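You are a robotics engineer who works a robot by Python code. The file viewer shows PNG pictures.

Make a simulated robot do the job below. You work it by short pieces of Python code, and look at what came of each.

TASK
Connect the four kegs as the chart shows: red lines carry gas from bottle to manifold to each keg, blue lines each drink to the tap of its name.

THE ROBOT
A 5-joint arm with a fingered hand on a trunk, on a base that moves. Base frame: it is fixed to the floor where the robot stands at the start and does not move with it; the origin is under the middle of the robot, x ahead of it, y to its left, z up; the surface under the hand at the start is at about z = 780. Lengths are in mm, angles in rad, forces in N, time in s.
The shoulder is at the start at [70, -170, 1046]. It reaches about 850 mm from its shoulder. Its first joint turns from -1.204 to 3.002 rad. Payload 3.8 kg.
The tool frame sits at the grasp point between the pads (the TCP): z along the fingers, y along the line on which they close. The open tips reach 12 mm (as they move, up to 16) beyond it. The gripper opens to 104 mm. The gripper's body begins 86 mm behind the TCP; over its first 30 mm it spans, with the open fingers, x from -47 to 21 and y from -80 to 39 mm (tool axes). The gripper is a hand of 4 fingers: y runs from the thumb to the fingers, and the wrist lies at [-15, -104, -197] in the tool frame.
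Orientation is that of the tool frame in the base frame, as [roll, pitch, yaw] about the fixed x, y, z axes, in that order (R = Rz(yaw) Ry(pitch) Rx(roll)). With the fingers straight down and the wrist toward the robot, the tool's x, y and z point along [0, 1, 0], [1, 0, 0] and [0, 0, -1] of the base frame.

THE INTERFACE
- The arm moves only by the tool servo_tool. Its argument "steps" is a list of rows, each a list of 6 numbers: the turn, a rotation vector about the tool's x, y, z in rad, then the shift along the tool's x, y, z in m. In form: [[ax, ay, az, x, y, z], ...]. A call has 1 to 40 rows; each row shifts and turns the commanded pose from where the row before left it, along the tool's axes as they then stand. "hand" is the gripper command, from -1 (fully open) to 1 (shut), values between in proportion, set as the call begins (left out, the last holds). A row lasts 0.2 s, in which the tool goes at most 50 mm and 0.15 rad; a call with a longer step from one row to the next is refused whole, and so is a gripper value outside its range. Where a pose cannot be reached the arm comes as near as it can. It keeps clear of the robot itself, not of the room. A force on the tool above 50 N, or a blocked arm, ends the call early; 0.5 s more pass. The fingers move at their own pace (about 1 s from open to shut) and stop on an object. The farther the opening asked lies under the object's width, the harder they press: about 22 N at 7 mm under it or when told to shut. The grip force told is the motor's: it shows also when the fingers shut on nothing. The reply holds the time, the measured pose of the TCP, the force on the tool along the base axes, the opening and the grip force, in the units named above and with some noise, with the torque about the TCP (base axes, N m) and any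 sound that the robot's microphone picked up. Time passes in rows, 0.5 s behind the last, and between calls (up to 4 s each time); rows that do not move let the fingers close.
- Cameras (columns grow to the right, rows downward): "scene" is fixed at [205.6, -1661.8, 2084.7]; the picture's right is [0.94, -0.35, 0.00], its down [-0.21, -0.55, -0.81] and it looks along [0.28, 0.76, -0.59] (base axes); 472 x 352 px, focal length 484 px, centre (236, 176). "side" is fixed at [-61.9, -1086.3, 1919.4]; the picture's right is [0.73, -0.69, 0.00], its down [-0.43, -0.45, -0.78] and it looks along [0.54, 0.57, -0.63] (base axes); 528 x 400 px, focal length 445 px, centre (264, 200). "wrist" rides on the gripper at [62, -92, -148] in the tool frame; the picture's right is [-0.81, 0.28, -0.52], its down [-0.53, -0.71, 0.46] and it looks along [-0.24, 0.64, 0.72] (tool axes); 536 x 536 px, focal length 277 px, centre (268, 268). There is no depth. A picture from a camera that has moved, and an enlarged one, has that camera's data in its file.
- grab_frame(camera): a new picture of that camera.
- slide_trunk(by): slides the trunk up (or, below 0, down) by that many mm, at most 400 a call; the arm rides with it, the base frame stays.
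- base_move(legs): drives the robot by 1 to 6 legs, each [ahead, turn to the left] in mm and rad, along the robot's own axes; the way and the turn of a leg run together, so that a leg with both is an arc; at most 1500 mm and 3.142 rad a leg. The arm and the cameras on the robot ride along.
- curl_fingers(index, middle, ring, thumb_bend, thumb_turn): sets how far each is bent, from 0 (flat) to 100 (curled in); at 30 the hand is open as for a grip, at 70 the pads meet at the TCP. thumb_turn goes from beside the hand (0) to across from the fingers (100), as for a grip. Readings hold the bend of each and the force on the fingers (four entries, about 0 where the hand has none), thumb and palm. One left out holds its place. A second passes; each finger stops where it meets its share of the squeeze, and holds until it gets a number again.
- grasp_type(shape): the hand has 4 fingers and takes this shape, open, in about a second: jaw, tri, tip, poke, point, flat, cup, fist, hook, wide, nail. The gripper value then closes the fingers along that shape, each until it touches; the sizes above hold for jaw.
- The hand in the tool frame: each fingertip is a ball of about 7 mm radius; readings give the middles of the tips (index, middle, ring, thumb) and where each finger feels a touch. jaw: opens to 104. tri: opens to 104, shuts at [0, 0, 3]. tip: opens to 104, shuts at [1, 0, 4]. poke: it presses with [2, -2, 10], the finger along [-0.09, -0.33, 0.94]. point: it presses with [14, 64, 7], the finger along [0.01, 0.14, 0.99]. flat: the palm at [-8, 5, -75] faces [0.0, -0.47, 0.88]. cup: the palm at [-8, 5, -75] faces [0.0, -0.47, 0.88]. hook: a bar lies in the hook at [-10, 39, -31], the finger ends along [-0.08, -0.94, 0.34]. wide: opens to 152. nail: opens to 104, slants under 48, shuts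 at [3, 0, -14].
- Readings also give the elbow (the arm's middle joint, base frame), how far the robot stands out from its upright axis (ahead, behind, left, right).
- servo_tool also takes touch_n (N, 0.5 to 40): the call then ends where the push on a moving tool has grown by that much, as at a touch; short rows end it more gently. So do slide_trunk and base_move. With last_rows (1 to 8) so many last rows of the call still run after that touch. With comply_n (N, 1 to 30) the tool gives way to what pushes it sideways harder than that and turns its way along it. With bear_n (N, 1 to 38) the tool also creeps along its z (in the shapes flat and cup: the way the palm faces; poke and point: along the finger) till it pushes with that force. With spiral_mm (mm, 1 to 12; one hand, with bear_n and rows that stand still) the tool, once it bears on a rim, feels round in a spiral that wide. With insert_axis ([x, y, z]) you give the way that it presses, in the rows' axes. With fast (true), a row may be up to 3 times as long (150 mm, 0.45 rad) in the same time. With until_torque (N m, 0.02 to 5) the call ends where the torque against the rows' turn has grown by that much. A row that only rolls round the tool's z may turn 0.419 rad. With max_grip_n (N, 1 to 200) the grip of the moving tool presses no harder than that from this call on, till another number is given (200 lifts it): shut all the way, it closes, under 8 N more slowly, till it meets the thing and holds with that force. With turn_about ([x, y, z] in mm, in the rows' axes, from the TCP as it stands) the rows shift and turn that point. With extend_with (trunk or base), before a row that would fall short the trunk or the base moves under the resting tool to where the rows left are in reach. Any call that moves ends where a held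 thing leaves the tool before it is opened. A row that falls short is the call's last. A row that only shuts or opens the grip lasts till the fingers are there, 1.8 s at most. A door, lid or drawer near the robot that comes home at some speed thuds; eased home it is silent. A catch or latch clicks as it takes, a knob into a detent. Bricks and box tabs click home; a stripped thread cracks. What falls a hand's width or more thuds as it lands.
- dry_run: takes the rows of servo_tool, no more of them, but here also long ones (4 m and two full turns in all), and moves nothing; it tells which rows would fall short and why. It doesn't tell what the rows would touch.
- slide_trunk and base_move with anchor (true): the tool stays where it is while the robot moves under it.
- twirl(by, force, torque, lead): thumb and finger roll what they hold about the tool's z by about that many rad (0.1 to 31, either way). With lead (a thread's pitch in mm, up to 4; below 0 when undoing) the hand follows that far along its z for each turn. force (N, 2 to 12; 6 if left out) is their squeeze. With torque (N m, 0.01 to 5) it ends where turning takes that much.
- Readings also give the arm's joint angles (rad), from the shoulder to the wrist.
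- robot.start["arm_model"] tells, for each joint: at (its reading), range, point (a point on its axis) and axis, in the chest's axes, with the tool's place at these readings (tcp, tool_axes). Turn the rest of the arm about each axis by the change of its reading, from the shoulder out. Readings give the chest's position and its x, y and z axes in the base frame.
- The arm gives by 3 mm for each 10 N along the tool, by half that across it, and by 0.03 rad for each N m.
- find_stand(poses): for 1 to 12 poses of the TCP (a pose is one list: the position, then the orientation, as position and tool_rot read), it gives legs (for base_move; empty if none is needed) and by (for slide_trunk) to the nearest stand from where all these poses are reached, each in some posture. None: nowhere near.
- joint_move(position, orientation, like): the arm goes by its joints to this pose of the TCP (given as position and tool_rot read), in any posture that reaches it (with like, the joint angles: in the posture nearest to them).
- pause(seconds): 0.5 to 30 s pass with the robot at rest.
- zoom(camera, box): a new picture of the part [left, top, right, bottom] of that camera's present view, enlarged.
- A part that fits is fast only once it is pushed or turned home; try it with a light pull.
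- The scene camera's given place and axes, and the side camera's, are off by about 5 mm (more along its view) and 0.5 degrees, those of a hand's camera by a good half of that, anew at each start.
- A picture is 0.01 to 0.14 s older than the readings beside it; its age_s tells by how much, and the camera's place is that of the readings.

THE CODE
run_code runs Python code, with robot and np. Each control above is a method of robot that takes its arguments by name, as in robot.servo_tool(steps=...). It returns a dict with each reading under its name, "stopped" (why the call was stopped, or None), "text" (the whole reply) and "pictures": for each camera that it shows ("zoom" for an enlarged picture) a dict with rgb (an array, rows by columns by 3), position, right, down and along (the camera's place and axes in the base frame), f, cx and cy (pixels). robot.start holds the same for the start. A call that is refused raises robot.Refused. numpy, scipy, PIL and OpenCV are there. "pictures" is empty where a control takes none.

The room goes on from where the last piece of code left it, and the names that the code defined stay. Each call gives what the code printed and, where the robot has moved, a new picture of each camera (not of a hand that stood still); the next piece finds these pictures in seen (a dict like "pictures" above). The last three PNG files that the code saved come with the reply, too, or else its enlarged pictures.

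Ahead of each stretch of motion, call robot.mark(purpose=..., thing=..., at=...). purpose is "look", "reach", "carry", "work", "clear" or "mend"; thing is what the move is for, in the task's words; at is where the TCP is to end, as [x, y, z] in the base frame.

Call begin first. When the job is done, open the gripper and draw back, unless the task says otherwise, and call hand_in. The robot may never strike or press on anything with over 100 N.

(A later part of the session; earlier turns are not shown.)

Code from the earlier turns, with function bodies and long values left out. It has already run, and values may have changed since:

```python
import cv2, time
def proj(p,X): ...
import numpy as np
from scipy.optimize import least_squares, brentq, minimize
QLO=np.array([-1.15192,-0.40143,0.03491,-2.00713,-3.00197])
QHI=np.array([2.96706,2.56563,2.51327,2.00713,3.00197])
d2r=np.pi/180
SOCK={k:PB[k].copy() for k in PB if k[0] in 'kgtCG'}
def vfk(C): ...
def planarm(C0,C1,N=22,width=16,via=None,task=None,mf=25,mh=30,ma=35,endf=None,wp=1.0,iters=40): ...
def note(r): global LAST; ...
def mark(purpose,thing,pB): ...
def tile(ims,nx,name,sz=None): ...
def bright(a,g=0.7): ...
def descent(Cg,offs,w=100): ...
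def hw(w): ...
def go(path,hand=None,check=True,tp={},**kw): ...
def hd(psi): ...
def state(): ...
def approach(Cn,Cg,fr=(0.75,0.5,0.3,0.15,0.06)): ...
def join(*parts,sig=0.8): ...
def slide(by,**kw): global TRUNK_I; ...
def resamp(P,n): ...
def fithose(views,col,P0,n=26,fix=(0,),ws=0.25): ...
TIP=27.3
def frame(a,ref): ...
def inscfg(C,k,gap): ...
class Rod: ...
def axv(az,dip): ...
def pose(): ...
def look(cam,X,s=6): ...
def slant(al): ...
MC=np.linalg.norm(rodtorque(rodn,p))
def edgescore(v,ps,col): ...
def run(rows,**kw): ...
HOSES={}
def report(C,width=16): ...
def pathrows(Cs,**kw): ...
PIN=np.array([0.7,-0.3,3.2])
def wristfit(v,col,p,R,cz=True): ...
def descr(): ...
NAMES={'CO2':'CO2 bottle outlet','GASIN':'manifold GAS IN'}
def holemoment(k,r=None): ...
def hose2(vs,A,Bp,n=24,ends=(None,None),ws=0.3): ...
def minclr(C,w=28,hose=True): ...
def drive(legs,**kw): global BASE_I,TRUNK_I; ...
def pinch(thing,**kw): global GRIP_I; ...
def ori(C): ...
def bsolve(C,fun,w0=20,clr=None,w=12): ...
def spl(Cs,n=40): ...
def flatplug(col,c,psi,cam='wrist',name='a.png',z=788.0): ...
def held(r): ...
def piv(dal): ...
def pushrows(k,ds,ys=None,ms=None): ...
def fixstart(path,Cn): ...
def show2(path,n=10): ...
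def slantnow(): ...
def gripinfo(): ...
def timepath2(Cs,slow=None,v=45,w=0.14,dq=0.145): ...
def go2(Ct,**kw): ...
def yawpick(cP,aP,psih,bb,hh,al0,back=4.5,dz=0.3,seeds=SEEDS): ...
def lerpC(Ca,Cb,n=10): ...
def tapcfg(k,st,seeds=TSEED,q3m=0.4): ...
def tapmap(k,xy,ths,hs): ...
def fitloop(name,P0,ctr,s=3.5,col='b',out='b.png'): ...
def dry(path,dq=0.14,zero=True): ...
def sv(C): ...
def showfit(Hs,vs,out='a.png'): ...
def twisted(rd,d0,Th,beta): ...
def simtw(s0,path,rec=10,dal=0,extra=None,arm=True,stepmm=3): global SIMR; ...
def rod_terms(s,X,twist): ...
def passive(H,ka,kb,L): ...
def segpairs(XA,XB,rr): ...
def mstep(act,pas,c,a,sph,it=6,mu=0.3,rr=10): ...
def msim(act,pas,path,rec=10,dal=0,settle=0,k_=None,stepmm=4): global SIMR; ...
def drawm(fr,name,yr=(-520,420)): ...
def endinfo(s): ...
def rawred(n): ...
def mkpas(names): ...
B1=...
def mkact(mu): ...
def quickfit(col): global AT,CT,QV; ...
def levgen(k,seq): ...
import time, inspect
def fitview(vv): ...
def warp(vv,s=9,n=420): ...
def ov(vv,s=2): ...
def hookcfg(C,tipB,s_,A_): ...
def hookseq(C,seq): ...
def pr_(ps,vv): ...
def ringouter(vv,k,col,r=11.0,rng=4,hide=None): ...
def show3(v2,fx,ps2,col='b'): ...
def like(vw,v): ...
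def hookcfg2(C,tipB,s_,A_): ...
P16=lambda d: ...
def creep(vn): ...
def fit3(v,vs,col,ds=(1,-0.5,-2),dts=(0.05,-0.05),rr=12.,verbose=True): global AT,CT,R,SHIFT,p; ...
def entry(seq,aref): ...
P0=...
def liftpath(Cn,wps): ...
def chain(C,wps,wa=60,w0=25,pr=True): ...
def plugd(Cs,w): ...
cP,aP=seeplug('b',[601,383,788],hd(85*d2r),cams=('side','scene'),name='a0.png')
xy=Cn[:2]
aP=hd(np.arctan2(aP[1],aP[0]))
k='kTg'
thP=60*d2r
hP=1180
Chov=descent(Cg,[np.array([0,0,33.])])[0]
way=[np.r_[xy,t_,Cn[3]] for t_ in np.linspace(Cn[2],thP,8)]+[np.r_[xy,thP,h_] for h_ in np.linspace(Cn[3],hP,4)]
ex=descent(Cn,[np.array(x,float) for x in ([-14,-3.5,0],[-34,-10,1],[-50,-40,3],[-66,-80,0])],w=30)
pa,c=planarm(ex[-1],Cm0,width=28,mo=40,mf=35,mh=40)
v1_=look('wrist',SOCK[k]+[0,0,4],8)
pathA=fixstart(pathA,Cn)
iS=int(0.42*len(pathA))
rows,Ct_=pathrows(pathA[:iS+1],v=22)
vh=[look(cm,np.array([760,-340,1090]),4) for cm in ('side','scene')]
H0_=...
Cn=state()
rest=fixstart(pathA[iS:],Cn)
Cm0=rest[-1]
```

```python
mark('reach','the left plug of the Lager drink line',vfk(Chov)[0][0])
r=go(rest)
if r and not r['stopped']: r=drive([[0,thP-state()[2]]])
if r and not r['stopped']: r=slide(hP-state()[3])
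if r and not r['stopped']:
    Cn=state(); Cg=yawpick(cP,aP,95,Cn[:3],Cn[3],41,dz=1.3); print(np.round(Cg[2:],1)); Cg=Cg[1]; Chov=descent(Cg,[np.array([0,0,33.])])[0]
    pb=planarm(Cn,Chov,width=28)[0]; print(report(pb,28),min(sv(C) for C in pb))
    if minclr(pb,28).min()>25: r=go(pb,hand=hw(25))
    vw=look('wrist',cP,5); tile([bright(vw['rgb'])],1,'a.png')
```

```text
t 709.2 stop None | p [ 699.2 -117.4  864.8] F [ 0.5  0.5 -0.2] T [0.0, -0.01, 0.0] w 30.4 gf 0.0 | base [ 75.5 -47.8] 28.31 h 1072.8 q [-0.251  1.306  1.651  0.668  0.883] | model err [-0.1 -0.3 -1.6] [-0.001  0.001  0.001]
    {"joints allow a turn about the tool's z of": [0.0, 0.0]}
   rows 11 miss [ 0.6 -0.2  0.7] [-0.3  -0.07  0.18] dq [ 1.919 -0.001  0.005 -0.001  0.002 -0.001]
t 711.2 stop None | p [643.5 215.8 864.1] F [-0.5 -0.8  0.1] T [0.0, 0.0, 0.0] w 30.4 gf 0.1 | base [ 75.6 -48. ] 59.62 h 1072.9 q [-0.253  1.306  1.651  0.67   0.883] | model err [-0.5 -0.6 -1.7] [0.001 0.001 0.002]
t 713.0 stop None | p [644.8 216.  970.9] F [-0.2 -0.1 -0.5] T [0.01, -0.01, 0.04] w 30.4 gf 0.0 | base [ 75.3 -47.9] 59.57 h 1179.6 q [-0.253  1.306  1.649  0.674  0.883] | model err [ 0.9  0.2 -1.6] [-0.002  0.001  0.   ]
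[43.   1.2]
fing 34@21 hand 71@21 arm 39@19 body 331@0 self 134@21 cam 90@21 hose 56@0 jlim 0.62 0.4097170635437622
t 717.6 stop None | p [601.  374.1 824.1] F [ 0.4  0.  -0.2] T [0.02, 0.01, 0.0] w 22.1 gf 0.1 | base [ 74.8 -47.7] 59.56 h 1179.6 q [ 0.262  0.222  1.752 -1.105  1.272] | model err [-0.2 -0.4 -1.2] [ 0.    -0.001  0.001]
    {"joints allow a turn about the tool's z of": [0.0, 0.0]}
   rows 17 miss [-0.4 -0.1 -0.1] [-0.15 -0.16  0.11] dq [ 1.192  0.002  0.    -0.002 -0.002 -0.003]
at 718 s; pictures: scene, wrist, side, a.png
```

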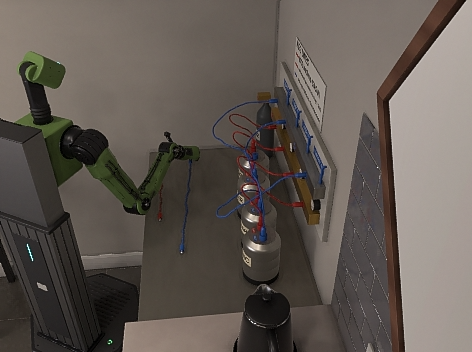

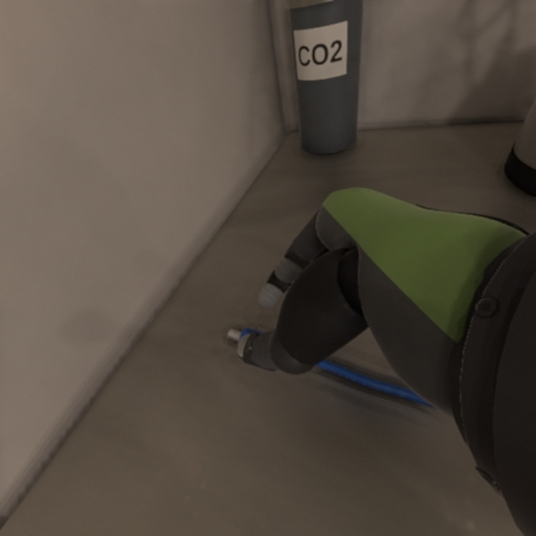

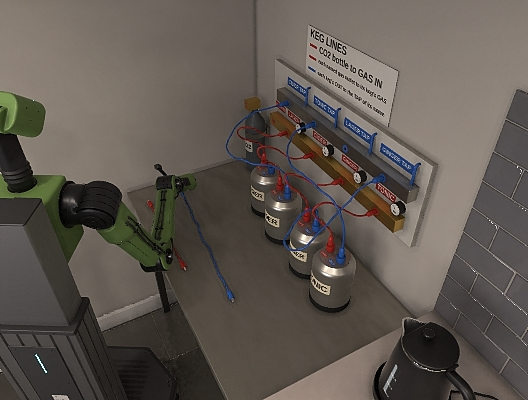

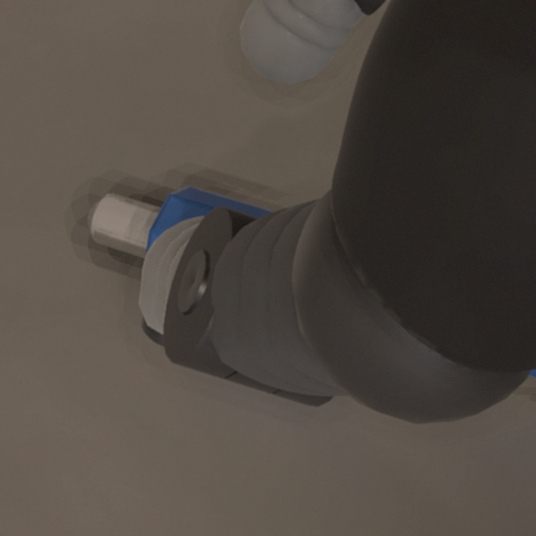

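```python
c1,a1=flatplug('b',np.array([601,383.5,788]),86)
def octa(im,vv,c,a):
    a_,u_,w_=frame(a,np.array([0,0,1.]))
    for j in range(8):
        t=(j+0.5)*np.pi/4; o=8.2*(np.cos(t)*u_+np.sin(t)*w_); t2=t+np.pi/4; o2=8.2*(np.cos(t2)*u_+np.sin(t2)*w_)
        for A_,B_ in ((c+13.3*a_+o,c-13.3*a_+o),(c+13.3*a_+o,c+13.3*a_+o2)): cv2.line(im,tuple(proj(vv,A_).astype(int).tolist()),tuple(proj(vv,B_).astype(int).tolist()),(0,255,0),1)
    cv2.line(im,tuple(proj(vv,c+TIP*a).astype(int).tolist()),tuple(proj(vv,c-90*a).astype(int).tolist()),(255,255,0),1)
vv=look('wrist',c1-15*a1,3.2); im=bright(vv['rgb']); octa(im,vv,c1,a1); im2=bright(vw['rgb']); octa(im2,vw,c1,a1); tile([im,im2],2,'b.png')
```

```text
flat plug [600.6 384.6 788. ] heading 85.9 raw [600.5 384.4 788.4] [ 0.08  1.   -0.01]
at 718 s; pictures: a.png, b.png
```

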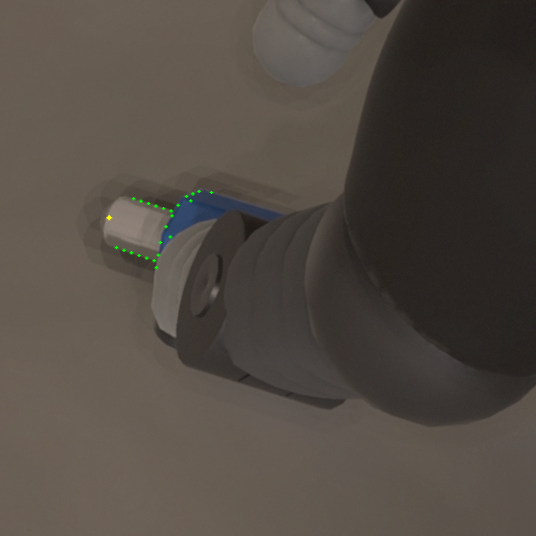

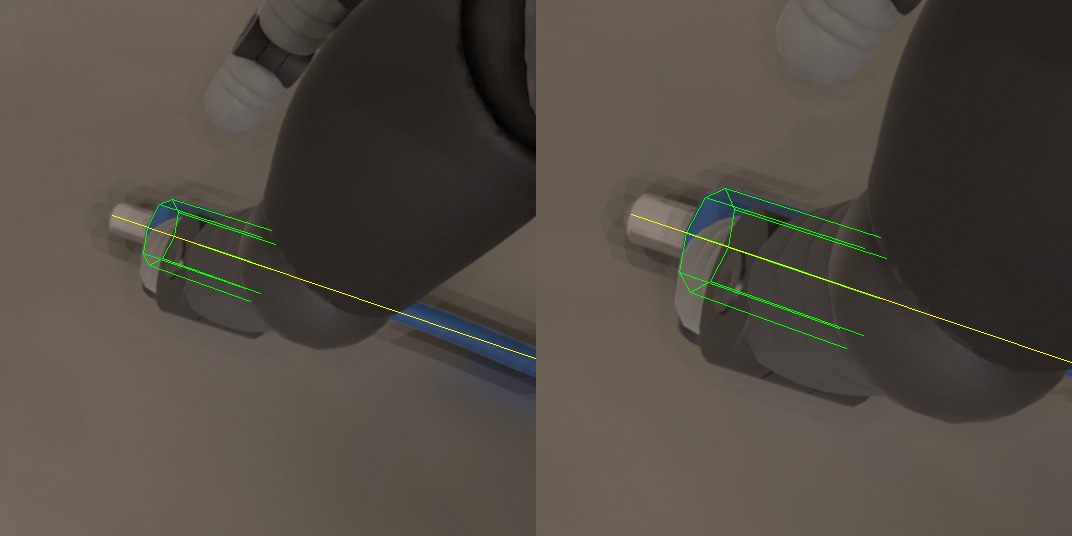

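```python
cP,aP=c1,a1; Cn=state(); b_=yawpick(cP,aP,94,Cn[:3],Cn[3],43,back=3.2,dz=1.2); Cg=b_[1]; print(np.round(b_[2:],1))
pth=join(approach(Cn,Cg,fr=(0.7,0.4,0.15)),sig=0.3); print(report(pth,26))
mark('reach','the left plug of the Lager drink line',vfk(Cg)[0][0]); r=go(pth,hand=hw(27),tp=dict(v=11,w=0.06))
p,R=pose(); e=p+R@PIN-cP; print('rel',e.round(1),'y %.1f along %.1f'%(e@R[:,1],e@aP),ori(state()))
if r and not r['stopped'] and abs(e@R[:,1])<3 and e[2]<3.2: r=pinch('')
AT=R.T@hd(91*d2r); CT=PIN+3.5*AT
v=look('wrist',p+R@(CT+9*AT),6); tile([bright(v['rgb'])],1,'a.png'); print(r['finger forces'],r['fingertips'])
```

```text
[45.7  1.9]
fing 1@7 hand 33@7 arm 41@7 body 331@0 self 131@7 cam 90@6 hose 218@0 jlim 0.61
t 719.0 stop None | p [601.6 379.1 792.4] F [ 0.6 -0.5  1.8] T [0.0, -0.04, -0.01] w 23.9 gf 0.1 | base [ 74.8 -48.6] 59.56 h 1180.4 q [ 0.229  0.208  1.656 -0.949  1.312] | model err [ 0.9  0.6 -0.3] [ 0.001 -0.     0.001]
    {'touch': [[-4.7, 21.0, 12.1], None, None, None], "joints allow a turn about the tool's z of": [0.0, 0.0]}
   rows 5 miss [0.6 0.4 1.5] [-0.08 -0.21  0.26] dq [ 1.842  0.002 -0.001 -0.002  0.001 -0.007]
rel [ 0.  -2.7  2.1] y -0.2 along -2.7 psi 94 al 46 ro 2
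t 720.3 stop None | p [601.5 378.8 791.9] F [0.3 0.2 1.2] T [-0.02, 0.02, 0.02] w 10.3 gf 10.4 | base [ 74.8 -48.5] 59.57 h 1180.4 q [ 0.229  0.208  1.656 -0.951  1.312] | model err [ 0.9  0.4 -0.4] [ 0.003 -0.001 -0.001]
    {'mean force': [0.64, -0.03, 1.41], 'touch': [[1.8, 7.7, 3.9], None, None, [-1.4, -8.5, 2.4]], "joints allow a turn about the tool's z of": [0.0, 0.0]}
[10.3, 0.0, 0.1, 0.0, 11.6, 0.0] [[2.5, 12.1, 4.3], [-9.0, -4.4, -51.5], [-25.4, -7.4, -60.1], [-0.3, -12.8, 2.0]]
at 720 s; pictures: scene, wrist, side, a.png
```

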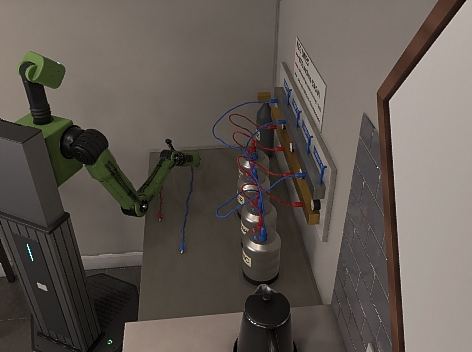

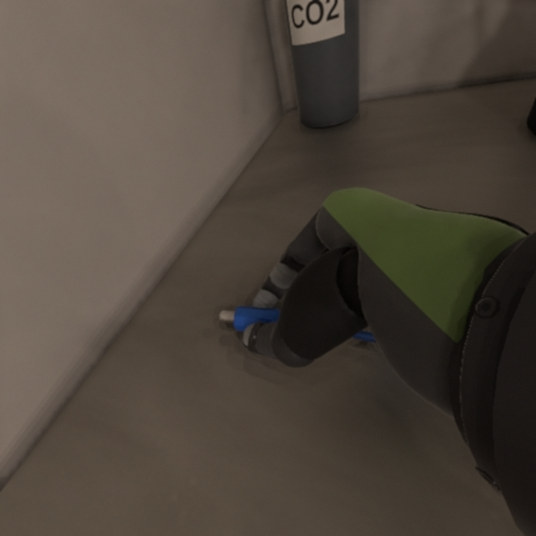

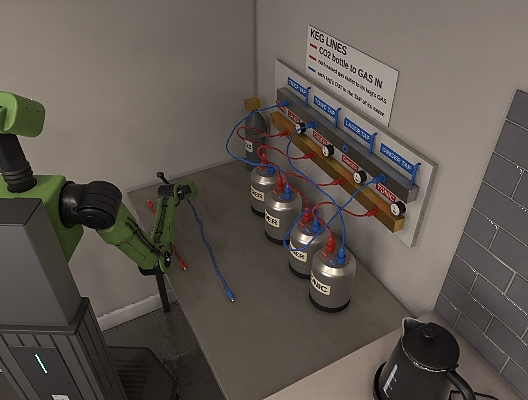

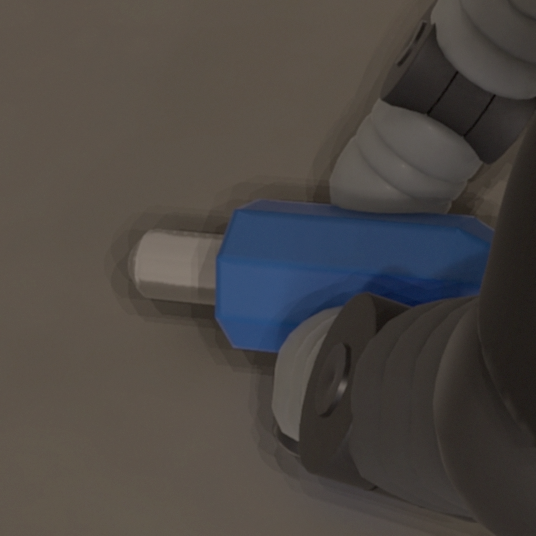

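```python
p,R=pose(); AT=slant(45); CT=PIN+3.5*AT
ps=wristfit(v,'b',p,R,True)[0][0]; CT=R.T@(ps[0]-p); AT=R.T@ps[1]; print(descr(),'score %.2f'%edgescore(v,ps,'b'),ps[0].round(1),ps[1].round(3)); gripinfo()
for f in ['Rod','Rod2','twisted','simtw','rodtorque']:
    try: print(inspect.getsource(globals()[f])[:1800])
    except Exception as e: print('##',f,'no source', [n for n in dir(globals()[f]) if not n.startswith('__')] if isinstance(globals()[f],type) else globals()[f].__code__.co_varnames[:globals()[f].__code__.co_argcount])
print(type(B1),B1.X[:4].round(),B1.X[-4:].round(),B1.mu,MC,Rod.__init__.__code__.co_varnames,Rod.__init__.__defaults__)
vt_=[look(cm,np.array([575,90,790]),2.4) for cm in ('side','scene')]
P0=np.array([ps[0]-26*ps[1],[592,250,784],[575,100,784],[560,-50,784],[551,-181,786]]); H2_=fithose(vt_,'b',P0,n=26,fix=(0,)); print(H2_[::3].round().tolist()); showfit([H2_],vt_,'a.png')
```

```text
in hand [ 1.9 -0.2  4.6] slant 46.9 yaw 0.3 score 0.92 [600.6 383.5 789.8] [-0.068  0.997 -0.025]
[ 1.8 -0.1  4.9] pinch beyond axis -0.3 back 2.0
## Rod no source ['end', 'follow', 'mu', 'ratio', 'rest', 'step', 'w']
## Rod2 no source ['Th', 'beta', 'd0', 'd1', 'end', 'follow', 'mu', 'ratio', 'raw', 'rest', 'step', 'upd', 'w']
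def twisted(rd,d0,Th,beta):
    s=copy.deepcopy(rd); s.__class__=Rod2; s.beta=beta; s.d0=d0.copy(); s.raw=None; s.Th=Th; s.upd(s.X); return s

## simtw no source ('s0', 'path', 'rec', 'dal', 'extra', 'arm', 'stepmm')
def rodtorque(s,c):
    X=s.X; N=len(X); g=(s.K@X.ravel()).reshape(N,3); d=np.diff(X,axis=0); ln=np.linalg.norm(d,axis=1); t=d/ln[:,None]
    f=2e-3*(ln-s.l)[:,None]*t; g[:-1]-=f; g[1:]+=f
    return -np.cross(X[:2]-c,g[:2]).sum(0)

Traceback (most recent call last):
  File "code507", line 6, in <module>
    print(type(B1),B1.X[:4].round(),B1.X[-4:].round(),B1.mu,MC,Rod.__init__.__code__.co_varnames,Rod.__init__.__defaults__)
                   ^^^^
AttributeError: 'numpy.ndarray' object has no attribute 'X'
at 720 s; pictures: none, as the robot has not moved
```

```python
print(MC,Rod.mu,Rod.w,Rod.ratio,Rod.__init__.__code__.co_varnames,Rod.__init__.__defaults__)
vt_=[look(cm,np.array([575,90,790]),2.4) for cm in ('side','scene')]
P0=np.array([ps[0]-26*ps[1],[592,250,784],[575,100,784],[560,-50,784],[551,-181,786]]); H2_=fithose(vt_,'b',P0,n=26,fix=(0,)); print(H2_[::3].round().tolist(),H2_[-1].round()); showfit([H2_],vt_,'a.png')
H2_[2:,2]=784; H2_[-1]=[551,-181,787]; rd=Rod(H2_,557); print(rd.X[:3].round(),rd.X[-4:].round(),rd.m[-5:])
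```

```text
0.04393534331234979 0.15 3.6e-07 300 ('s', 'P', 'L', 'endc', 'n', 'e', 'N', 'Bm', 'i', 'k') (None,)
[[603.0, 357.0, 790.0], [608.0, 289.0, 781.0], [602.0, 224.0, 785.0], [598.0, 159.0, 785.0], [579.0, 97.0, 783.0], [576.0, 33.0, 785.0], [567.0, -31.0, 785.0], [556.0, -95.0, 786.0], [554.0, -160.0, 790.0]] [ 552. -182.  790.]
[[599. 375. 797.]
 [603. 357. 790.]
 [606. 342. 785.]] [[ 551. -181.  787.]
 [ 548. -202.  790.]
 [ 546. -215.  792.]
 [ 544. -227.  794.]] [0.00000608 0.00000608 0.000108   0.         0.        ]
at 720 s; pictures: a.png
```

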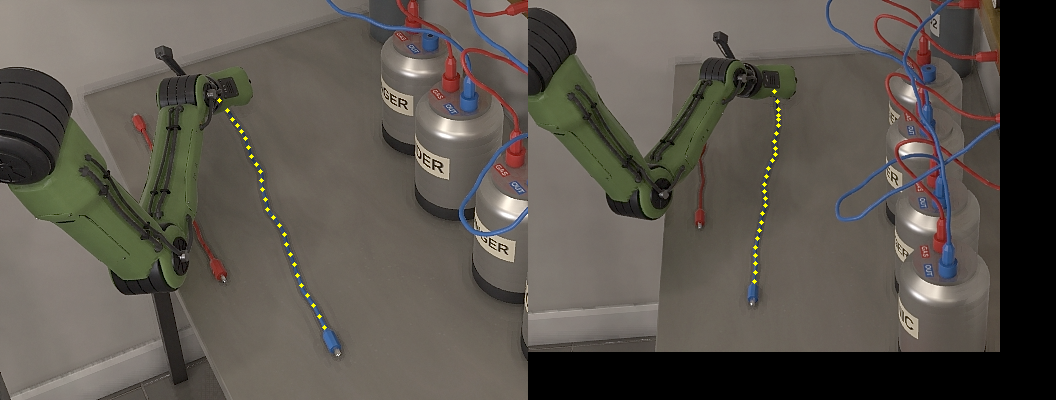

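```python
k='tL'; Cn=state(); hT=1430; CT47,AT47=CT.copy(),AT.copy()
L1=chain(Cn,[([600,383,808],axv(94,-4)),([601,375,860],axv(90,-20)),([603,355,980],axv(80,-45)),([605,330,1110],axv(70,-60)),([605,320,1190],axv(65,-65))])
Cs=L1[-1].copy(); Cs[3]=hT
CT,AT=piv(36-slantnow()); o=tapcfg(k,np.r_[Cn[:3],hT]); Ce=inscfg(o[2],k,12)[0]; print(o[0],Ce[4:].round(2),ori(Ce),report(np.array([o[1],o[2]]),12))
L2=chain(Cs,[([605,230,1418],axv(55,-62)),([608,110,1380],axv(40,-58)),([620,-10,1335],axv(25,-52)),([670,-115,1295],axv(12,-45)),([770,-175,1265],axv(4,-32)),([865,-186,1228],axv(0,-15))])
CT,AT=CT47.copy(),AT47.copy()
```

```text
[600. 383. 808.] [-0.06  1.    0.06] [ 0.19  0.22  1.7  -0.88  1.36] y [1.   0.07 0.  ] fing 19 hand 45 arm 41 body 332 self 133 cam 90 hose 240 jlim 0.62
   [601. 375. 860.] [0.   0.94 0.33] [ 0.12  0.28  1.81 -0.73  1.63] y [ 1.    0.01 -0.03] fing 57 hand 71 arm 38 body 332 self 140 cam 90 hose 231 jlim 0.68
   [603. 355. 980.] [0.12 0.71 0.69] [ 0.08  0.41  2.   -0.62  2.16] y [ 0.98  0.03 -0.2 ] fing 136 hand 145 arm 44 body 332 self 159 cam 90 hose 189 jlim 0.51
   [ 605.  330. 1110.] [0.17 0.49 0.86] [ 0.16  0.6   2.17 -0.66  2.59] y [ 0.95  0.14 -0.26] fing 159 hand 219 arm 74 body 332 self 186 cam 90 hose 137 jlim 0.35
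   [ 605.  320. 1190.] [0.17 0.38 0.91] [ 0.28  0.66  2.23 -0.76  2.7 ] y [ 0.96  0.16 -0.24] fing 169 hand 227 arm 95 body 332 self 195 cam 90 hose 122 jlim 0.28
0.26642132284223485 [ 0.16  1.21  1.19 -1.72  2.25] psi 0 al 36 ro -21 fing 1@0 hand 66@0 arm 127@0 body 373@0 self 253@0 cam 90@1 hose 57@1 jlim 0.25
   [ 622.  260. 1417.] [0.02 0.61 0.79] [ 0.03  1.35  2.39 -0.99  2.88] y [ 1.   -0.05  0.02] fing 231 hand 314 arm 382 body 373 self 265 cam 90 hose 237 jlim 0.12
   [ 704.  159. 1367.] [0.73 0.19 0.66] [ 0.3   0.94  2.39 -1.89  2.88] y [ 0.6  -0.65 -0.47] fing 276 hand 318 arm 336 body 373 self 229 cam 90 hose 176 jlim 0.12
   [ 723.   73. 1288.] [0.61 0.69 0.4 ] [-0.36  1.53  2.39 -1.89  2.88] y [ 0.63 -0.72  0.29] fing 237 hand 300 arm 391 body 373 self 251 cam 90 hose 138 jlim 0.12
   [ 765.  -21. 1197.] [0.75 0.64 0.16] [-0.64  1.54  2.16 -1.89  2.88] y [ 0.5  -0.71  0.5 ] fing 187 hand 247 arm 335 body 373 self 276 cam 90 hose 30 jlim 0.12
   [ 851. -155. 1211.] [0.9  0.4  0.19] [-0.74  1.55  1.72 -1.89  2.88] y [ 0.15 -0.68  0.72] fing 105 hand 177 arm 235 body 373 self 276 cam 90 hose 24 jlim 0.12
   [ 869. -186. 1226.] [0.92 0.22 0.32] [-0.56  1.46  1.6  -1.89  2.88] y [-0.02 -0.78  0.62] fing 90 hand 165 arm 229 body 373 self 272 cam 90 hose 41 jlim 0.12
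at 720 s; pictures: none, as the robot has not moved
```

```python
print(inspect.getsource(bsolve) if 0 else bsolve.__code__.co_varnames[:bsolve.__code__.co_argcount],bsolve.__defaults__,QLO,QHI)
def upcfg(C,c,el,w0=12,we=80,seeds=None):
    best=None
    def f(q):
        p,R=[x[0] for x in vfk(np.r_[C[:4],q])[:2]]; return np.r_[p+R@CT-c,we*(np.arcsin((R@AT)[2])-el*d2r),w0*(q-C[4:])]
    for s in (seeds or [C[4:]]):
        s_=least_squares(f,np.clip(s,QLO+0.151,QHI-0.151),bounds=(QLO+0.15,QHI-0.15))
        if best is None or s_.cost<best.cost: best=s_
    return np.r_[C[:4],best.x]
def upchain(C,wps,**kw):
    out=[]
    for c,el in wps:
        C=upcfg(C,np.array(c,float),el,**kw); out.append(C); p,R=[x[0] for x in vfk(C)[:2]]; a_=R@AT
        print('  ',(p+R@CT).round(),'az %.0f el %.0f'%(np.degrees(np.arctan2(a_[1],a_[0])),np.degrees(np.arcsin(a_[2]))),C[4:].round(2),'y',R[:,1].round(2),'clr %.0f sv %.2f'%(minclr(C,12)[0],sv(C)))
    return np.array(out)
CT,AT=piv(40-slantnow())
print('forward'); F_=upchain(Cs,[([615,230,1418],60),([625,110,1380],58),([640,-10,1335],55),([680,-115,1295],48),([770,-175,1265],35),([865,-186,1228],15)])
print('backward'); B_=upchain(Ce,[([865,-186,1228],15),([770,-175,1265],35),([680,-115,1295],48),([640,-10,1335],55),([625,110,1380],58),([615,230,1418],60)])
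CT,AT=CT47.copy(),AT47.copy()
```

```text
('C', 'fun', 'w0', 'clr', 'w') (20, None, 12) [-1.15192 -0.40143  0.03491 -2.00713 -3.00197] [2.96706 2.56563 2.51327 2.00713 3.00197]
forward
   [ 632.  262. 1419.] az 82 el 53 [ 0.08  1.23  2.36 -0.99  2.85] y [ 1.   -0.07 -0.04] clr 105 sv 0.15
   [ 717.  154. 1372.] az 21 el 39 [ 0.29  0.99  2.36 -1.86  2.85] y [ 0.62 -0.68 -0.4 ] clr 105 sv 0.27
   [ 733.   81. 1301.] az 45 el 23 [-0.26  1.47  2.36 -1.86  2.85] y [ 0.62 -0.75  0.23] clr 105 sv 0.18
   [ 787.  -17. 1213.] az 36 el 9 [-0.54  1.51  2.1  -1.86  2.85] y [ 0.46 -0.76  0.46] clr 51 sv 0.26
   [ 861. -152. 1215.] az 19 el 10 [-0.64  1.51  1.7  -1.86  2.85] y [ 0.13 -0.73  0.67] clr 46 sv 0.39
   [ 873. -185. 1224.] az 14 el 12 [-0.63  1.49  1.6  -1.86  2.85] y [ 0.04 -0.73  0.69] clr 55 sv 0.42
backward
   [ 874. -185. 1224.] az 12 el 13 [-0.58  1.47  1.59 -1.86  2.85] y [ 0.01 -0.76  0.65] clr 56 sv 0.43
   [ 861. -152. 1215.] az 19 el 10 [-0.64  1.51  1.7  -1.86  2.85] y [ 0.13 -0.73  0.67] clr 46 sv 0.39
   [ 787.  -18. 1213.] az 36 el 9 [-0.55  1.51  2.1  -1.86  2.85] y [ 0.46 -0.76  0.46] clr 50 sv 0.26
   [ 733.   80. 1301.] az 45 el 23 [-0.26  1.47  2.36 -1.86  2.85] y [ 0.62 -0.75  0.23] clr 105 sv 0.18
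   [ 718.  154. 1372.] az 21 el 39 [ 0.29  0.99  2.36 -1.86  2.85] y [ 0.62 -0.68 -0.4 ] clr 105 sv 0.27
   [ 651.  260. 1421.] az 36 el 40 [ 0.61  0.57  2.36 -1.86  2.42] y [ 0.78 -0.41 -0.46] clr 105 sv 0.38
at 720 s; pictures: none, as the robot has not moved
```

```python
CT,AT=piv(32-slantnow()); tapmap('tL',xy,(32,38,44,48),(1320,1360,1400,1440)); CT,AT=CT47.copy(),AT47.copy()
```

```text
1320                    1360                    1400                    1440
  32   0.51 r27>35 q3 0.5 c45  0.47 r24>32 q3 0.6 c47  0.45 r23>30 q3 0.6 c48  0.46 r22>28 q3 0.6 c49
  38   0.43 r21>30 q3 0.7 c48  0.40 r18>26 q3 0.7 c50  0.39 r16>24 q3 0.7 c52  0.39 r15>22 q3 0.7 c53
  44   0.38 r13>23 q3 0.8 c52  0.36 r10>19 q3 0.8 c54   0.35 r8>17 q3 0.8 c56   0.35 r7>15 q3 0.8 c57
  48    0.37 r7>19 q3 0.8 c55   0.34 r3>14 q3 0.9 c57   0.33 r2>11 q3 0.9 c58   0.33 r1>10 q3 0.9 c59
at 720 s; pictures: none, as the robot has not moved
```

```python
thT=40*d2r; hT=1400
L1=chain(Cn,[([600,383,808],axv(94,-4)),([598,378,860],axv(90,-20)),([585,365,980],axv(85,-45)),([565,340,1100],axv(80,-60)),([555,325,1185],axv(80,-66))],pr=False)
path1=spl(np.vstack([Cn,L1]),60); show2(path1,4); print(report(path1[8:],12))
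Cs=path1[-1].copy(); Cs[3]=hT; sl=lerpC(path1[-1],Cs,12); Ct=Cs.copy(); Ct[2]=thT; turn=lerpC(Cs,Ct,12); print(vfk(Ct)[0].round(),report(np.vstack([sl,turn]),12))
CT,AT=piv(38-slantnow()); o=tapcfg(k,Ct[:4]); Ce=inscfg(o[2],k,10)[0]; print(Ce[4:].round(2),ori(Ce))
U_=upchain(Ct,[([690,50,1375],55),([730,-40,1335],45),([780,-125,1290],35),([850,-175,1245],20)],w0=25,we=40)
path2=spl(np.vstack([Ct,U_,Ce]),80); print(report(path2,12),min(sv(C) for C in path2))
CT,AT=CT47.copy(),AT47.copy()
```

```text
[600. 383. 790.] [-0.07  1.   -0.03] [ 0.23  0.21  1.66 -0.95  1.31] y [ 1.    0.07 -0.03] clr 1
[596. 376. 888.] [0.03 0.9  0.44] [ 0.11  0.28  1.86 -0.68  1.74] y [ 1.    0.01 -0.07] clr 38
[ 576.  353. 1035.] [0.07 0.61 0.79] [ 0.09  0.4   2.1  -0.58  2.22] y [ 0.98  0.11 -0.17] clr 43
[ 555.  325. 1185.] [0.06 0.39 0.92] [ 0.24  0.53  2.32 -0.73  2.5 ] y [ 0.97  0.2  -0.15] clr 71
fing 35@0 hand 56@0 arm 38@14 body 332@0 self 135@0 cam 90@51 hose 155@50 jlim 0.20
[[ 652.  139. 1402.]] fing 163@0 hand 222@0 arm 71@0 body 332@0 self 178@23 cam 90@0 hose 156@0 jlim 0.20
[ 0.79  0.82  1.18 -1.67  2.06] psi 0 al 38 ro 14
   [ 703.   62. 1374.] az 65 el 53 [ 0.09  1.15  2.36 -1.    2.73] y [ 0.91 -0.4  -0.02] clr 105 sv 0.15
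   [ 747.  -34. 1333.] az 39 el 42 [-0.01  1.3   2.36 -1.44  2.85] y [ 0.66 -0.75 -0.04] clr 105 sv 0.09
   [ 780. -124. 1290.] az 22 el 34 [-0.07  1.32  2.24 -1.66  2.85] y [ 0.37 -0.93  0.02] clr 105 sv 0.17
   [ 848. -176. 1245.] az 25 el 26 [-0.08  1.31  1.93 -1.42  2.69] y [ 0.36 -0.92  0.13] clr 66 sv 0.19
fing 33@78 hand 87@79 arm 168@79 body 392@0 self 178@0 cam 90@39 hose 50@57 jlim 0.13 0.08194097180505064
at 720 s; pictures: none, as the robot has not moved
```

```python
CT,AT=piv(38-slantnow())
U_=upchain(Ct,[([725,65,1375],48),([775,-30,1335],33),([825,-125,1285],22),([875,-175,1235],10)],w0=45,we=20)
path2=spl(np.vstack([Ct,U_,Ce]),80); print(report(path2,12),min(sv(C) for C in path2)); show2(path2,9)
print('lerp'); show2(lerpC(Ct,Ce,10),6)
CT,AT=CT47.copy(),AT47.copy()
```

```text
[ 727.   72. 1375.] az 57 el 56 [ 0.22  0.9   2.28 -1.03  2.54] y [ 0.89 -0.45 -0.07] clr 105 sv 0.21
   [ 778.  -26. 1335.] az 43 el 39 [ 0.14  1.13  2.24 -1.37  2.55] y [ 0.67 -0.74  0.03] clr 105 sv 0.16
   [ 825. -124. 1285.] az 28 el 28 [ 0.07  1.21  2.07 -1.51  2.54] y [ 0.43 -0.9   0.1 ] clr 104 sv 0.21
   [ 871. -175. 1236.] az 21 el 24 [ 0.09  1.15  1.82 -1.4   2.51] y [ 0.33 -0.94  0.07] clr 62 sv 0.27
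fing 33@78 hand 87@79 arm 168@79 body 392@0 self 178@0 cam 90@27 hose 43@62 jlim 0.20 0.16093451928855954
[ 652.  142. 1405.] [0.18 0.2  0.96] [ 0.24  0.53  2.32 -0.73  2.5 ] y [ 0.98 -0.13 -0.15] clr 105
[ 695.  109. 1387.] [0.23 0.37 0.9 ] [ 0.23  0.74  2.3  -0.89  2.52] y [ 0.95 -0.3  -0.11] clr 105
[ 735.   60. 1371.] [0.34 0.49 0.8 ] [ 0.21  0.94  2.28 -1.08  2.54] y [ 0.87 -0.49 -0.06] clr 105
[ 765.    3. 1347.] [0.49 0.54 0.69] [ 0.17  1.08  2.27 -1.28  2.55] y [ 0.74 -0.67  0.  ] clr 105
[ 795.  -66. 1317.] [0.66 0.5  0.56] [ 0.11  1.18  2.2  -1.46  2.54] y [ 0.57 -0.82  0.07] clr 105
[ 831. -131. 1279.] [0.79 0.41 0.46] [ 0.07  1.21  2.04 -1.5   2.54] y [ 0.41 -0.9   0.1 ] clr 98
[ 877. -182. 1232.] [0.86 0.31 0.4 ] [ 0.11  1.14  1.79 -1.39  2.5 ] y [ 0.32 -0.95  0.06] clr 61
[ 914. -225. 1210.] [0.95 0.1  0.29] [ 0.38  1.    1.49 -1.46  2.32] y [ 0.12 -0.99 -0.05] clr 43
[ 926. -186. 1203.] [ 1. -0.  0.] [ 0.79  0.82  1.18 -1.67  2.06] y [ 0.   -0.97 -0.25] clr 33
lerp
[ 652.  142. 1405.] [0.18 0.2  0.96] [ 0.24  0.53  2.32 -0.73  2.5 ] y [ 0.98 -0.13 -0.15] clr 105
[ 714.  134. 1377.] [0.28 0.28 0.92] [ 0.3   0.56  2.19 -0.84  2.45] y [ 0.94 -0.28 -0.19] clr 105
[ 822.   86. 1323.] [0.52 0.37 0.77] [ 0.43  0.63  1.94 -1.04  2.35] y [ 0.79 -0.56 -0.25] clr 105
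[ 898.    5. 1276.] [0.76 0.34 0.56] [ 0.55  0.69  1.69 -1.25  2.25] y [ 0.56 -0.78 -0.27] clr 59
[ 933.  -92. 1236.] [0.93 0.2  0.3 ] [ 0.67  0.75  1.44 -1.46  2.16] y [ 0.29 -0.92 -0.26] clr 23
[ 926. -186. 1203.] [ 1. -0.  0.] [ 0.79  0.82  1.18 -1.67  2.06] y [ 0.   -0.97 -0.25] clr 33
at 720 s; pictures: none, as the robot has not moved
```

```python
CT,AT=piv(38-slantnow())
def vias(Ca,Cb,pts,w0=45,we=20):
    out=[]
    for f_,c,el in pts: out.append(upcfg(Ca+(Cb-Ca)*f_,np.array(c,float),el,w0=w0,we=we))
    return np.array(out)
U_=vias(Ct,Ce,[(0.15,[722,60,1375],48),(0.35,[775,-35,1335],35),(0.6,[828,-125,1285],22),(0.85,[885,-176,1232],8)])
path2=spl(np.vstack([Ct,U_,Ce]),80); print(report(path2,12),min(sv(C) for C in path2)); show2(path2,7)
CT,AT=CT47.copy(),AT47.copy()
rd=Rod(H2_,557); rd.mu=0.35; rd.rest(ps[0],ps[1],None,n=20)
t_=time.time(); aA,_,fA=msim(rd,[],np.vstack([path1,sl,turn]),rec=8,stepmm=5); print(endinfo(aA),[f[0][-3].round().tolist() for f in fA],time.time()-t_)
pas=mkpas(['R2','R3','B4','B1'])
aB,pB,fB=msim(aA,pas,path2,rec=8,dal=-9,stepmm=4,settle=40,k_=k); print(endinfo(aB),[f[0][-3].round().tolist() for f in fB]); drawm(fB,'a.png')
```

```text
fing 33@79 hand 87@79 arm 168@79 body 392@0 self 178@0 cam 90@0 hose 56@72 jlim 0.19 0.19645074828952516
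[ 652.  142. 1405.] [0.18 0.2  0.96] [ 0.24  0.53  2.32 -0.73  2.5 ] y [ 0.98 -0.13 -0.15] clr 105
[ 699.  100. 1385.] [0.25 0.42 0.87] [ 0.24  0.78  2.32 -0.98  2.48] y [ 0.93 -0.36 -0.08] clr 105
[ 743.   40. 1366.] [0.41 0.54 0.74] [ 0.25  0.94  2.31 -1.25  2.44] y [ 0.81 -0.59 -0.01] clr 105
[ 782.  -30. 1334.] [0.64 0.51 0.57] [ 0.27  1.    2.23 -1.51  2.35] y [ 0.62 -0.79  0.03] clr 105
[ 823. -104. 1295.] [0.85 0.36 0.38] [ 0.34  0.99  2.04 -1.71  2.24] y [ 0.39 -0.92  0.02] clr 105
[ 871. -165. 1248.] [0.98 0.1  0.15] [ 0.55  0.9   1.66 -1.81  2.13] y [ 0.12 -0.99 -0.1 ] clr 80
[ 926. -186. 1203.] [ 1. -0.  0.] [ 0.79  0.82  1.18 -1.67  2.06] y [ 0.   -0.97 -0.25] clr 33
tq y [ 0.08  0.04  0.01 -0.01  0.02  0.09  0.19  0.22] |tq| [0.08 0.04 0.02 0.03 0.04 0.11 0.2  0.23] max 0.28 stretch 4.3
free end [612. 163. 809.] heading 118 dip 82 [[546.0, -212.0, 788.0], [548.0, -196.0, 788.0], [553.0, -158.0, 788.0], [554.0, -104.0, 789.0], [553.0, -26.0, 794.0], [551.0, 142.0, 806.0], [554.0, 238.0, 809.0], [612.0, 163.0, 809.0]] 1.9801263809204102
tq y [0.1  0.23 0.35 0.4  0.43 0.46 0.48 0.27] |tq| [0.11 0.23 0.36 0.41 0.45 0.47 0.48 0.27] max 0.49 stretch 2.4
free end [673.  17. 794.] heading 114 dip 25 [[613.0, 162.0, 808.0], [616.0, 156.0, 806.0], [629.0, 133.0, 805.0], [639.0, 108.0, 803.0], [645.0, 90.0, 800.0], [651.0, 73.0, 798.0], [656.0, 63.0, 795.0], [658.0, 51.0, 798.0], [673.0, 17.0, 794.0]]
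at 720 s; pictures: a.png
```

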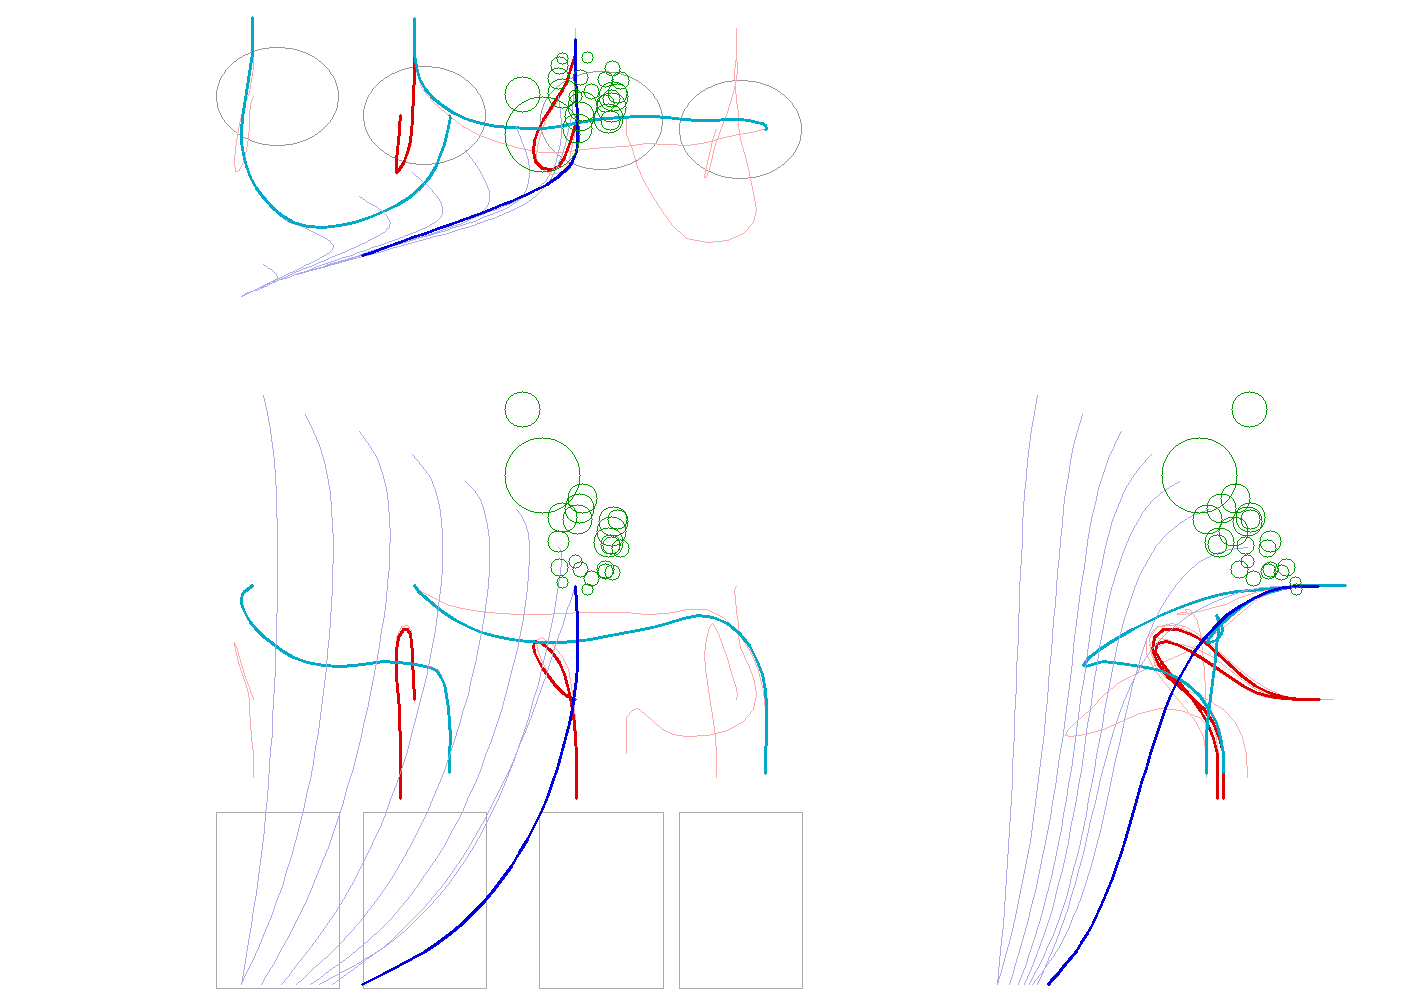

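```python
mark('carry','the Lager drink line to the Lager tap',vfk(Ce)[0][0])
Ct_=timepath2(path1,slow=lambda p_,s:1+1.2*np.clip((840-p_[:,2])/40,0,1),v=42); r=go2(Ct_)
if held(r): r=slide(hT-state()[3])
if held(r): r=drive([[0,thT-state()[2]]])
p,R=pose(); v=look('wrist',p+R@(CT+9*AT),6); vh=[look(cm,np.array([620,170,860]),5) for cm in ('side','scene')]
tile([bright(x['rgb']) for x in [v]+vh],3,'a.png')
```

```text
t 723.6 stop None | p [ 558.2  321.  1180.3] F [-0.5  0.8 -0.1] T [-0.01, -0.02, -0.02] w 10.4 gf 10.3 | base [ 74.9 -48.4] 59.56 h 1180.4 q [ 0.239  0.543  2.314 -0.73   2.51 ] | model err [ 1.6  0.6 -1.4] [-0.001 -0.001 -0.002]
    {'touch': [[0.7, 8.1, 4.1], None, None, [1.3, -8.4, 2.7]], "joints allow a turn about the tool's z of": [0.0, 0.0]}
   rows 14 dq [ 0.787 -0.002  0.011 -0.002  0.002  0.012]
t 726.7 stop None | p [ 557.7  322.1 1400.5] F [ 0.   0.  -1.8] T [0.0, -0.04, -0.01] w 10.4 gf 9.4 | base [ 74.  -48.2] 59.56 h 1398.6 q [ 0.244  0.539  2.311 -0.731  2.505] | model err [ 1.3  0.6 -0.3] [ 0.001  0.001 -0.   ]
    {'touch': [[1.9, 7.9, 3.5], None, None, [0.3, -8.0, 4.3]]}
t 728.5 stop None | p [ 652.5  136.5 1401.9] F [-0.3  0.4 -1. ] T [-0.02, 0.02, -0.02] w 10.4 gf 10.5 | base [ 74.3 -46.8] 39.78 h 1398.7 q [ 0.244  0.539  2.313 -0.733  2.505] | model err [-0.3 -1.3  0.7] [-0.001 -0.003  0.   ]
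    {'touch': [[1.5, 7.6, 4.6], None, None, [0.3, -8.3, 2.9]]}
at 729 s; pictures: scene, wrist, side, a.png
```

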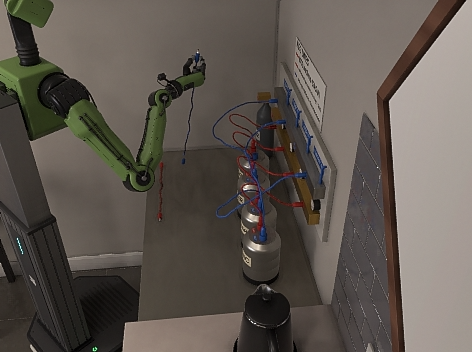

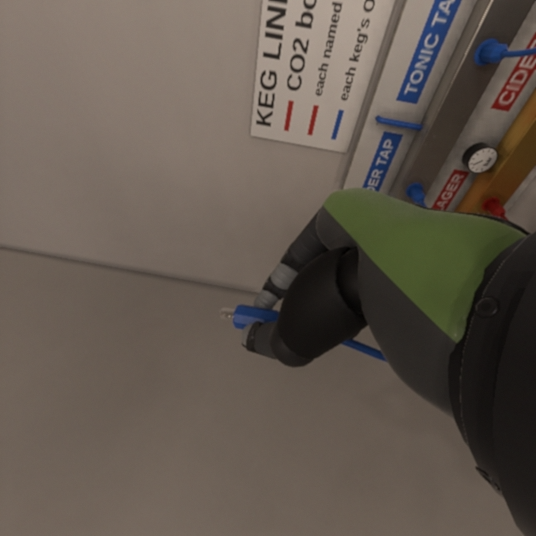

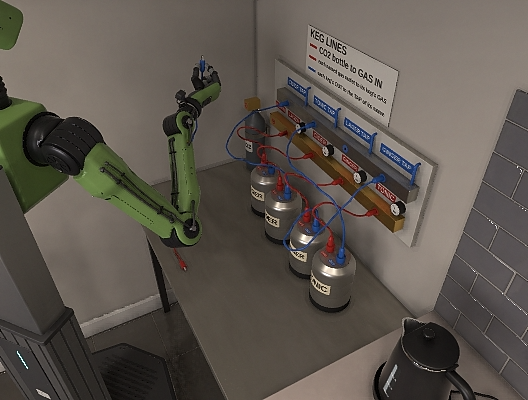

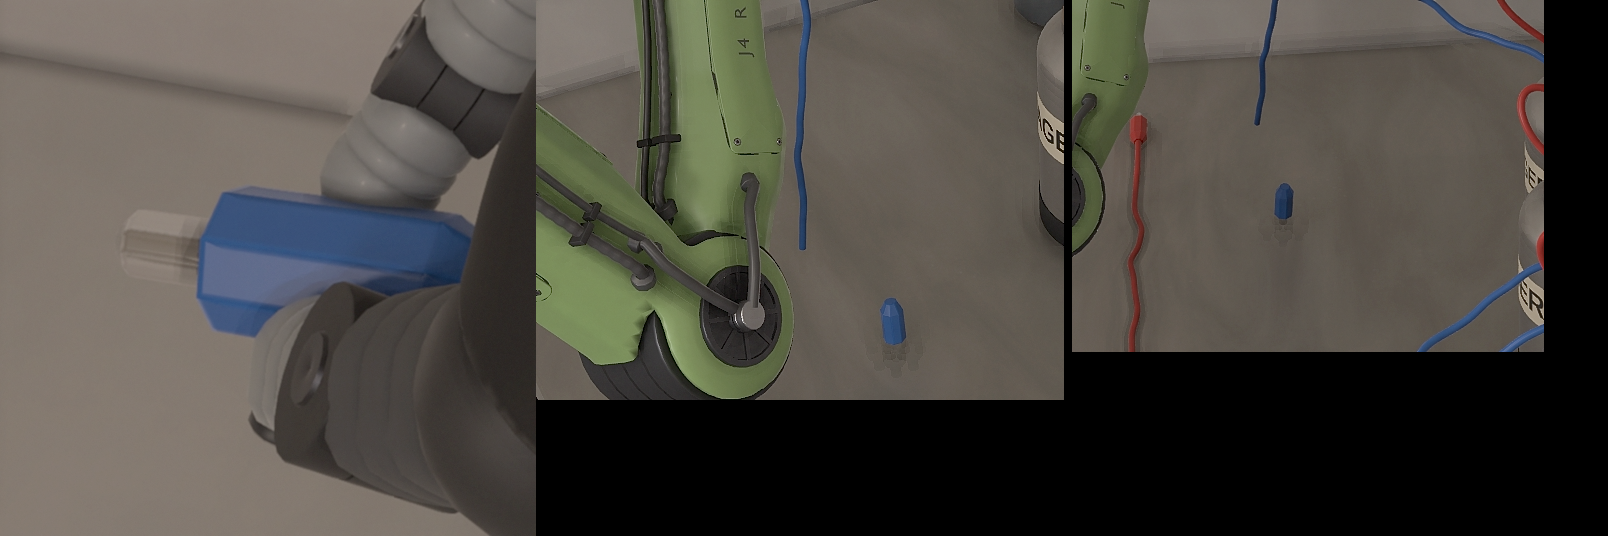

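```python
ims=[]
for i in range(3):
    vh=[look(cm,np.array([620,170,860]),5) for cm in ('side','scene')]; ims+=[bright(x['rgb']) for x in vh]; print([x['age_s'] for x in vh])
tile([ims[i] for i in (0,2,4,1,3,5)],3,'a.png')
```

```text
[0.112, 0.103]
[0.088, 0.089]
[0.108, 0.108]
at 734 s; pictures: a.png
```

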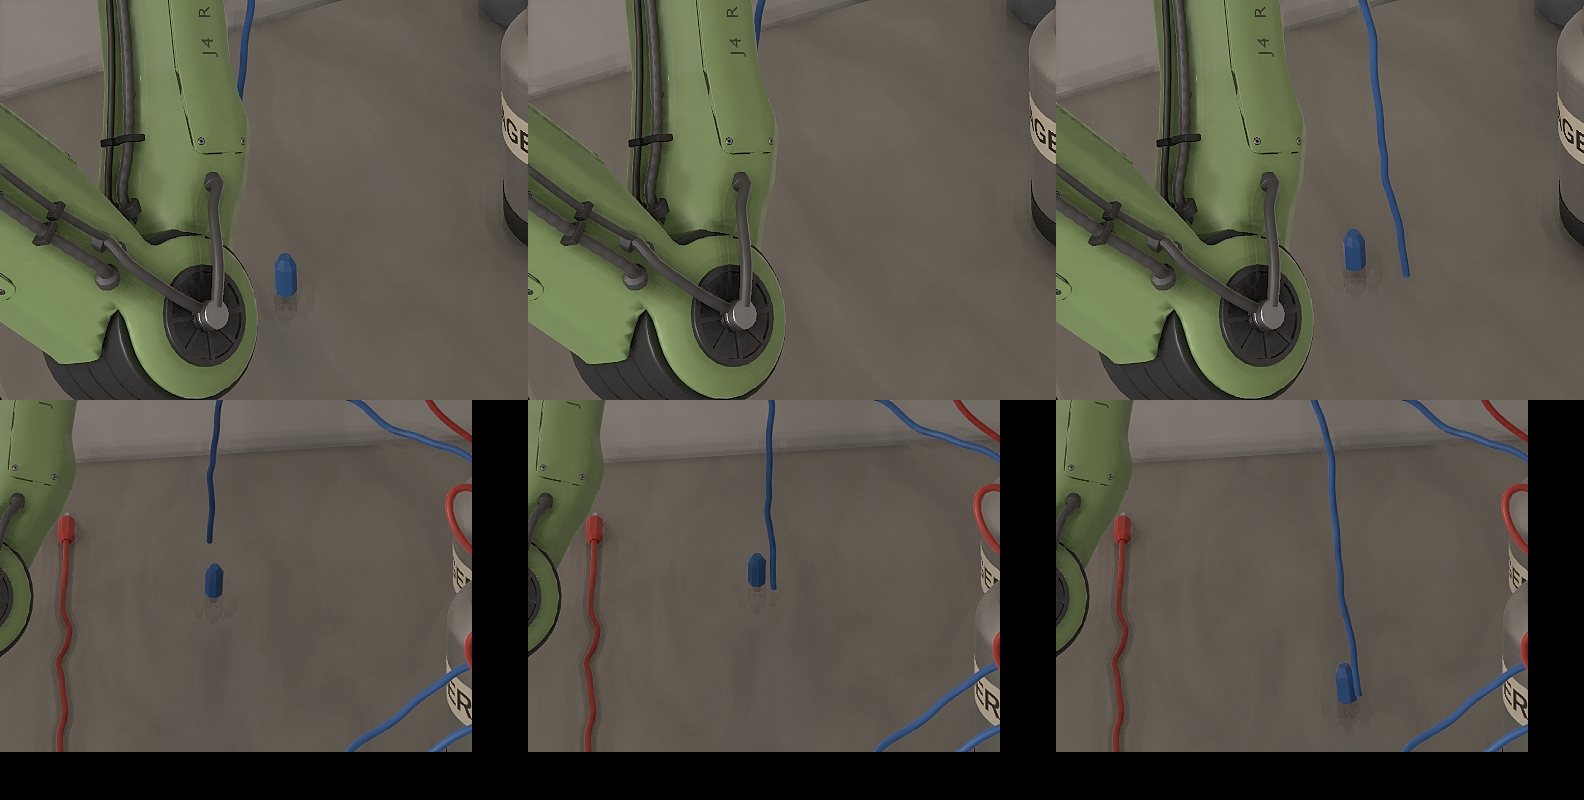

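```python
r=slide(-18); r=note(robot.pause(seconds=1.5)); ims=[]
for i in range(2):
    vh=[look(cm,np.array([640,140,840]),6) for cm in ('side','scene')]; ims+=[bright(x['rgb']) for x in vh]
p,R=pose(); v=look('wrist',p+R@(CT+9*AT),6)
tile([ims[0],ims[2],bright(v['rgb']),ims[1],ims[3]],3,'a.png')
```

```text
t 739.2 stop None | p [ 652.8  135.7 1383.8] F [-0.3  0.  -0.3] T [0.01, 0.01, -0.01] w 11.8 gf 10.0 | base [ 74.3 -48.2] 39.81 h 1381.7 q [ 0.241  0.541  2.313 -0.73   2.506] | model err [ 0.4 -0.8  0.4] [ 0.    -0.001  0.001]
    {'touch': [[0.7, 7.4, 4.8], None, None, [0.0, -8.3, 3.7]]}
at 741 s; pictures: scene, wrist, side, a.png
```

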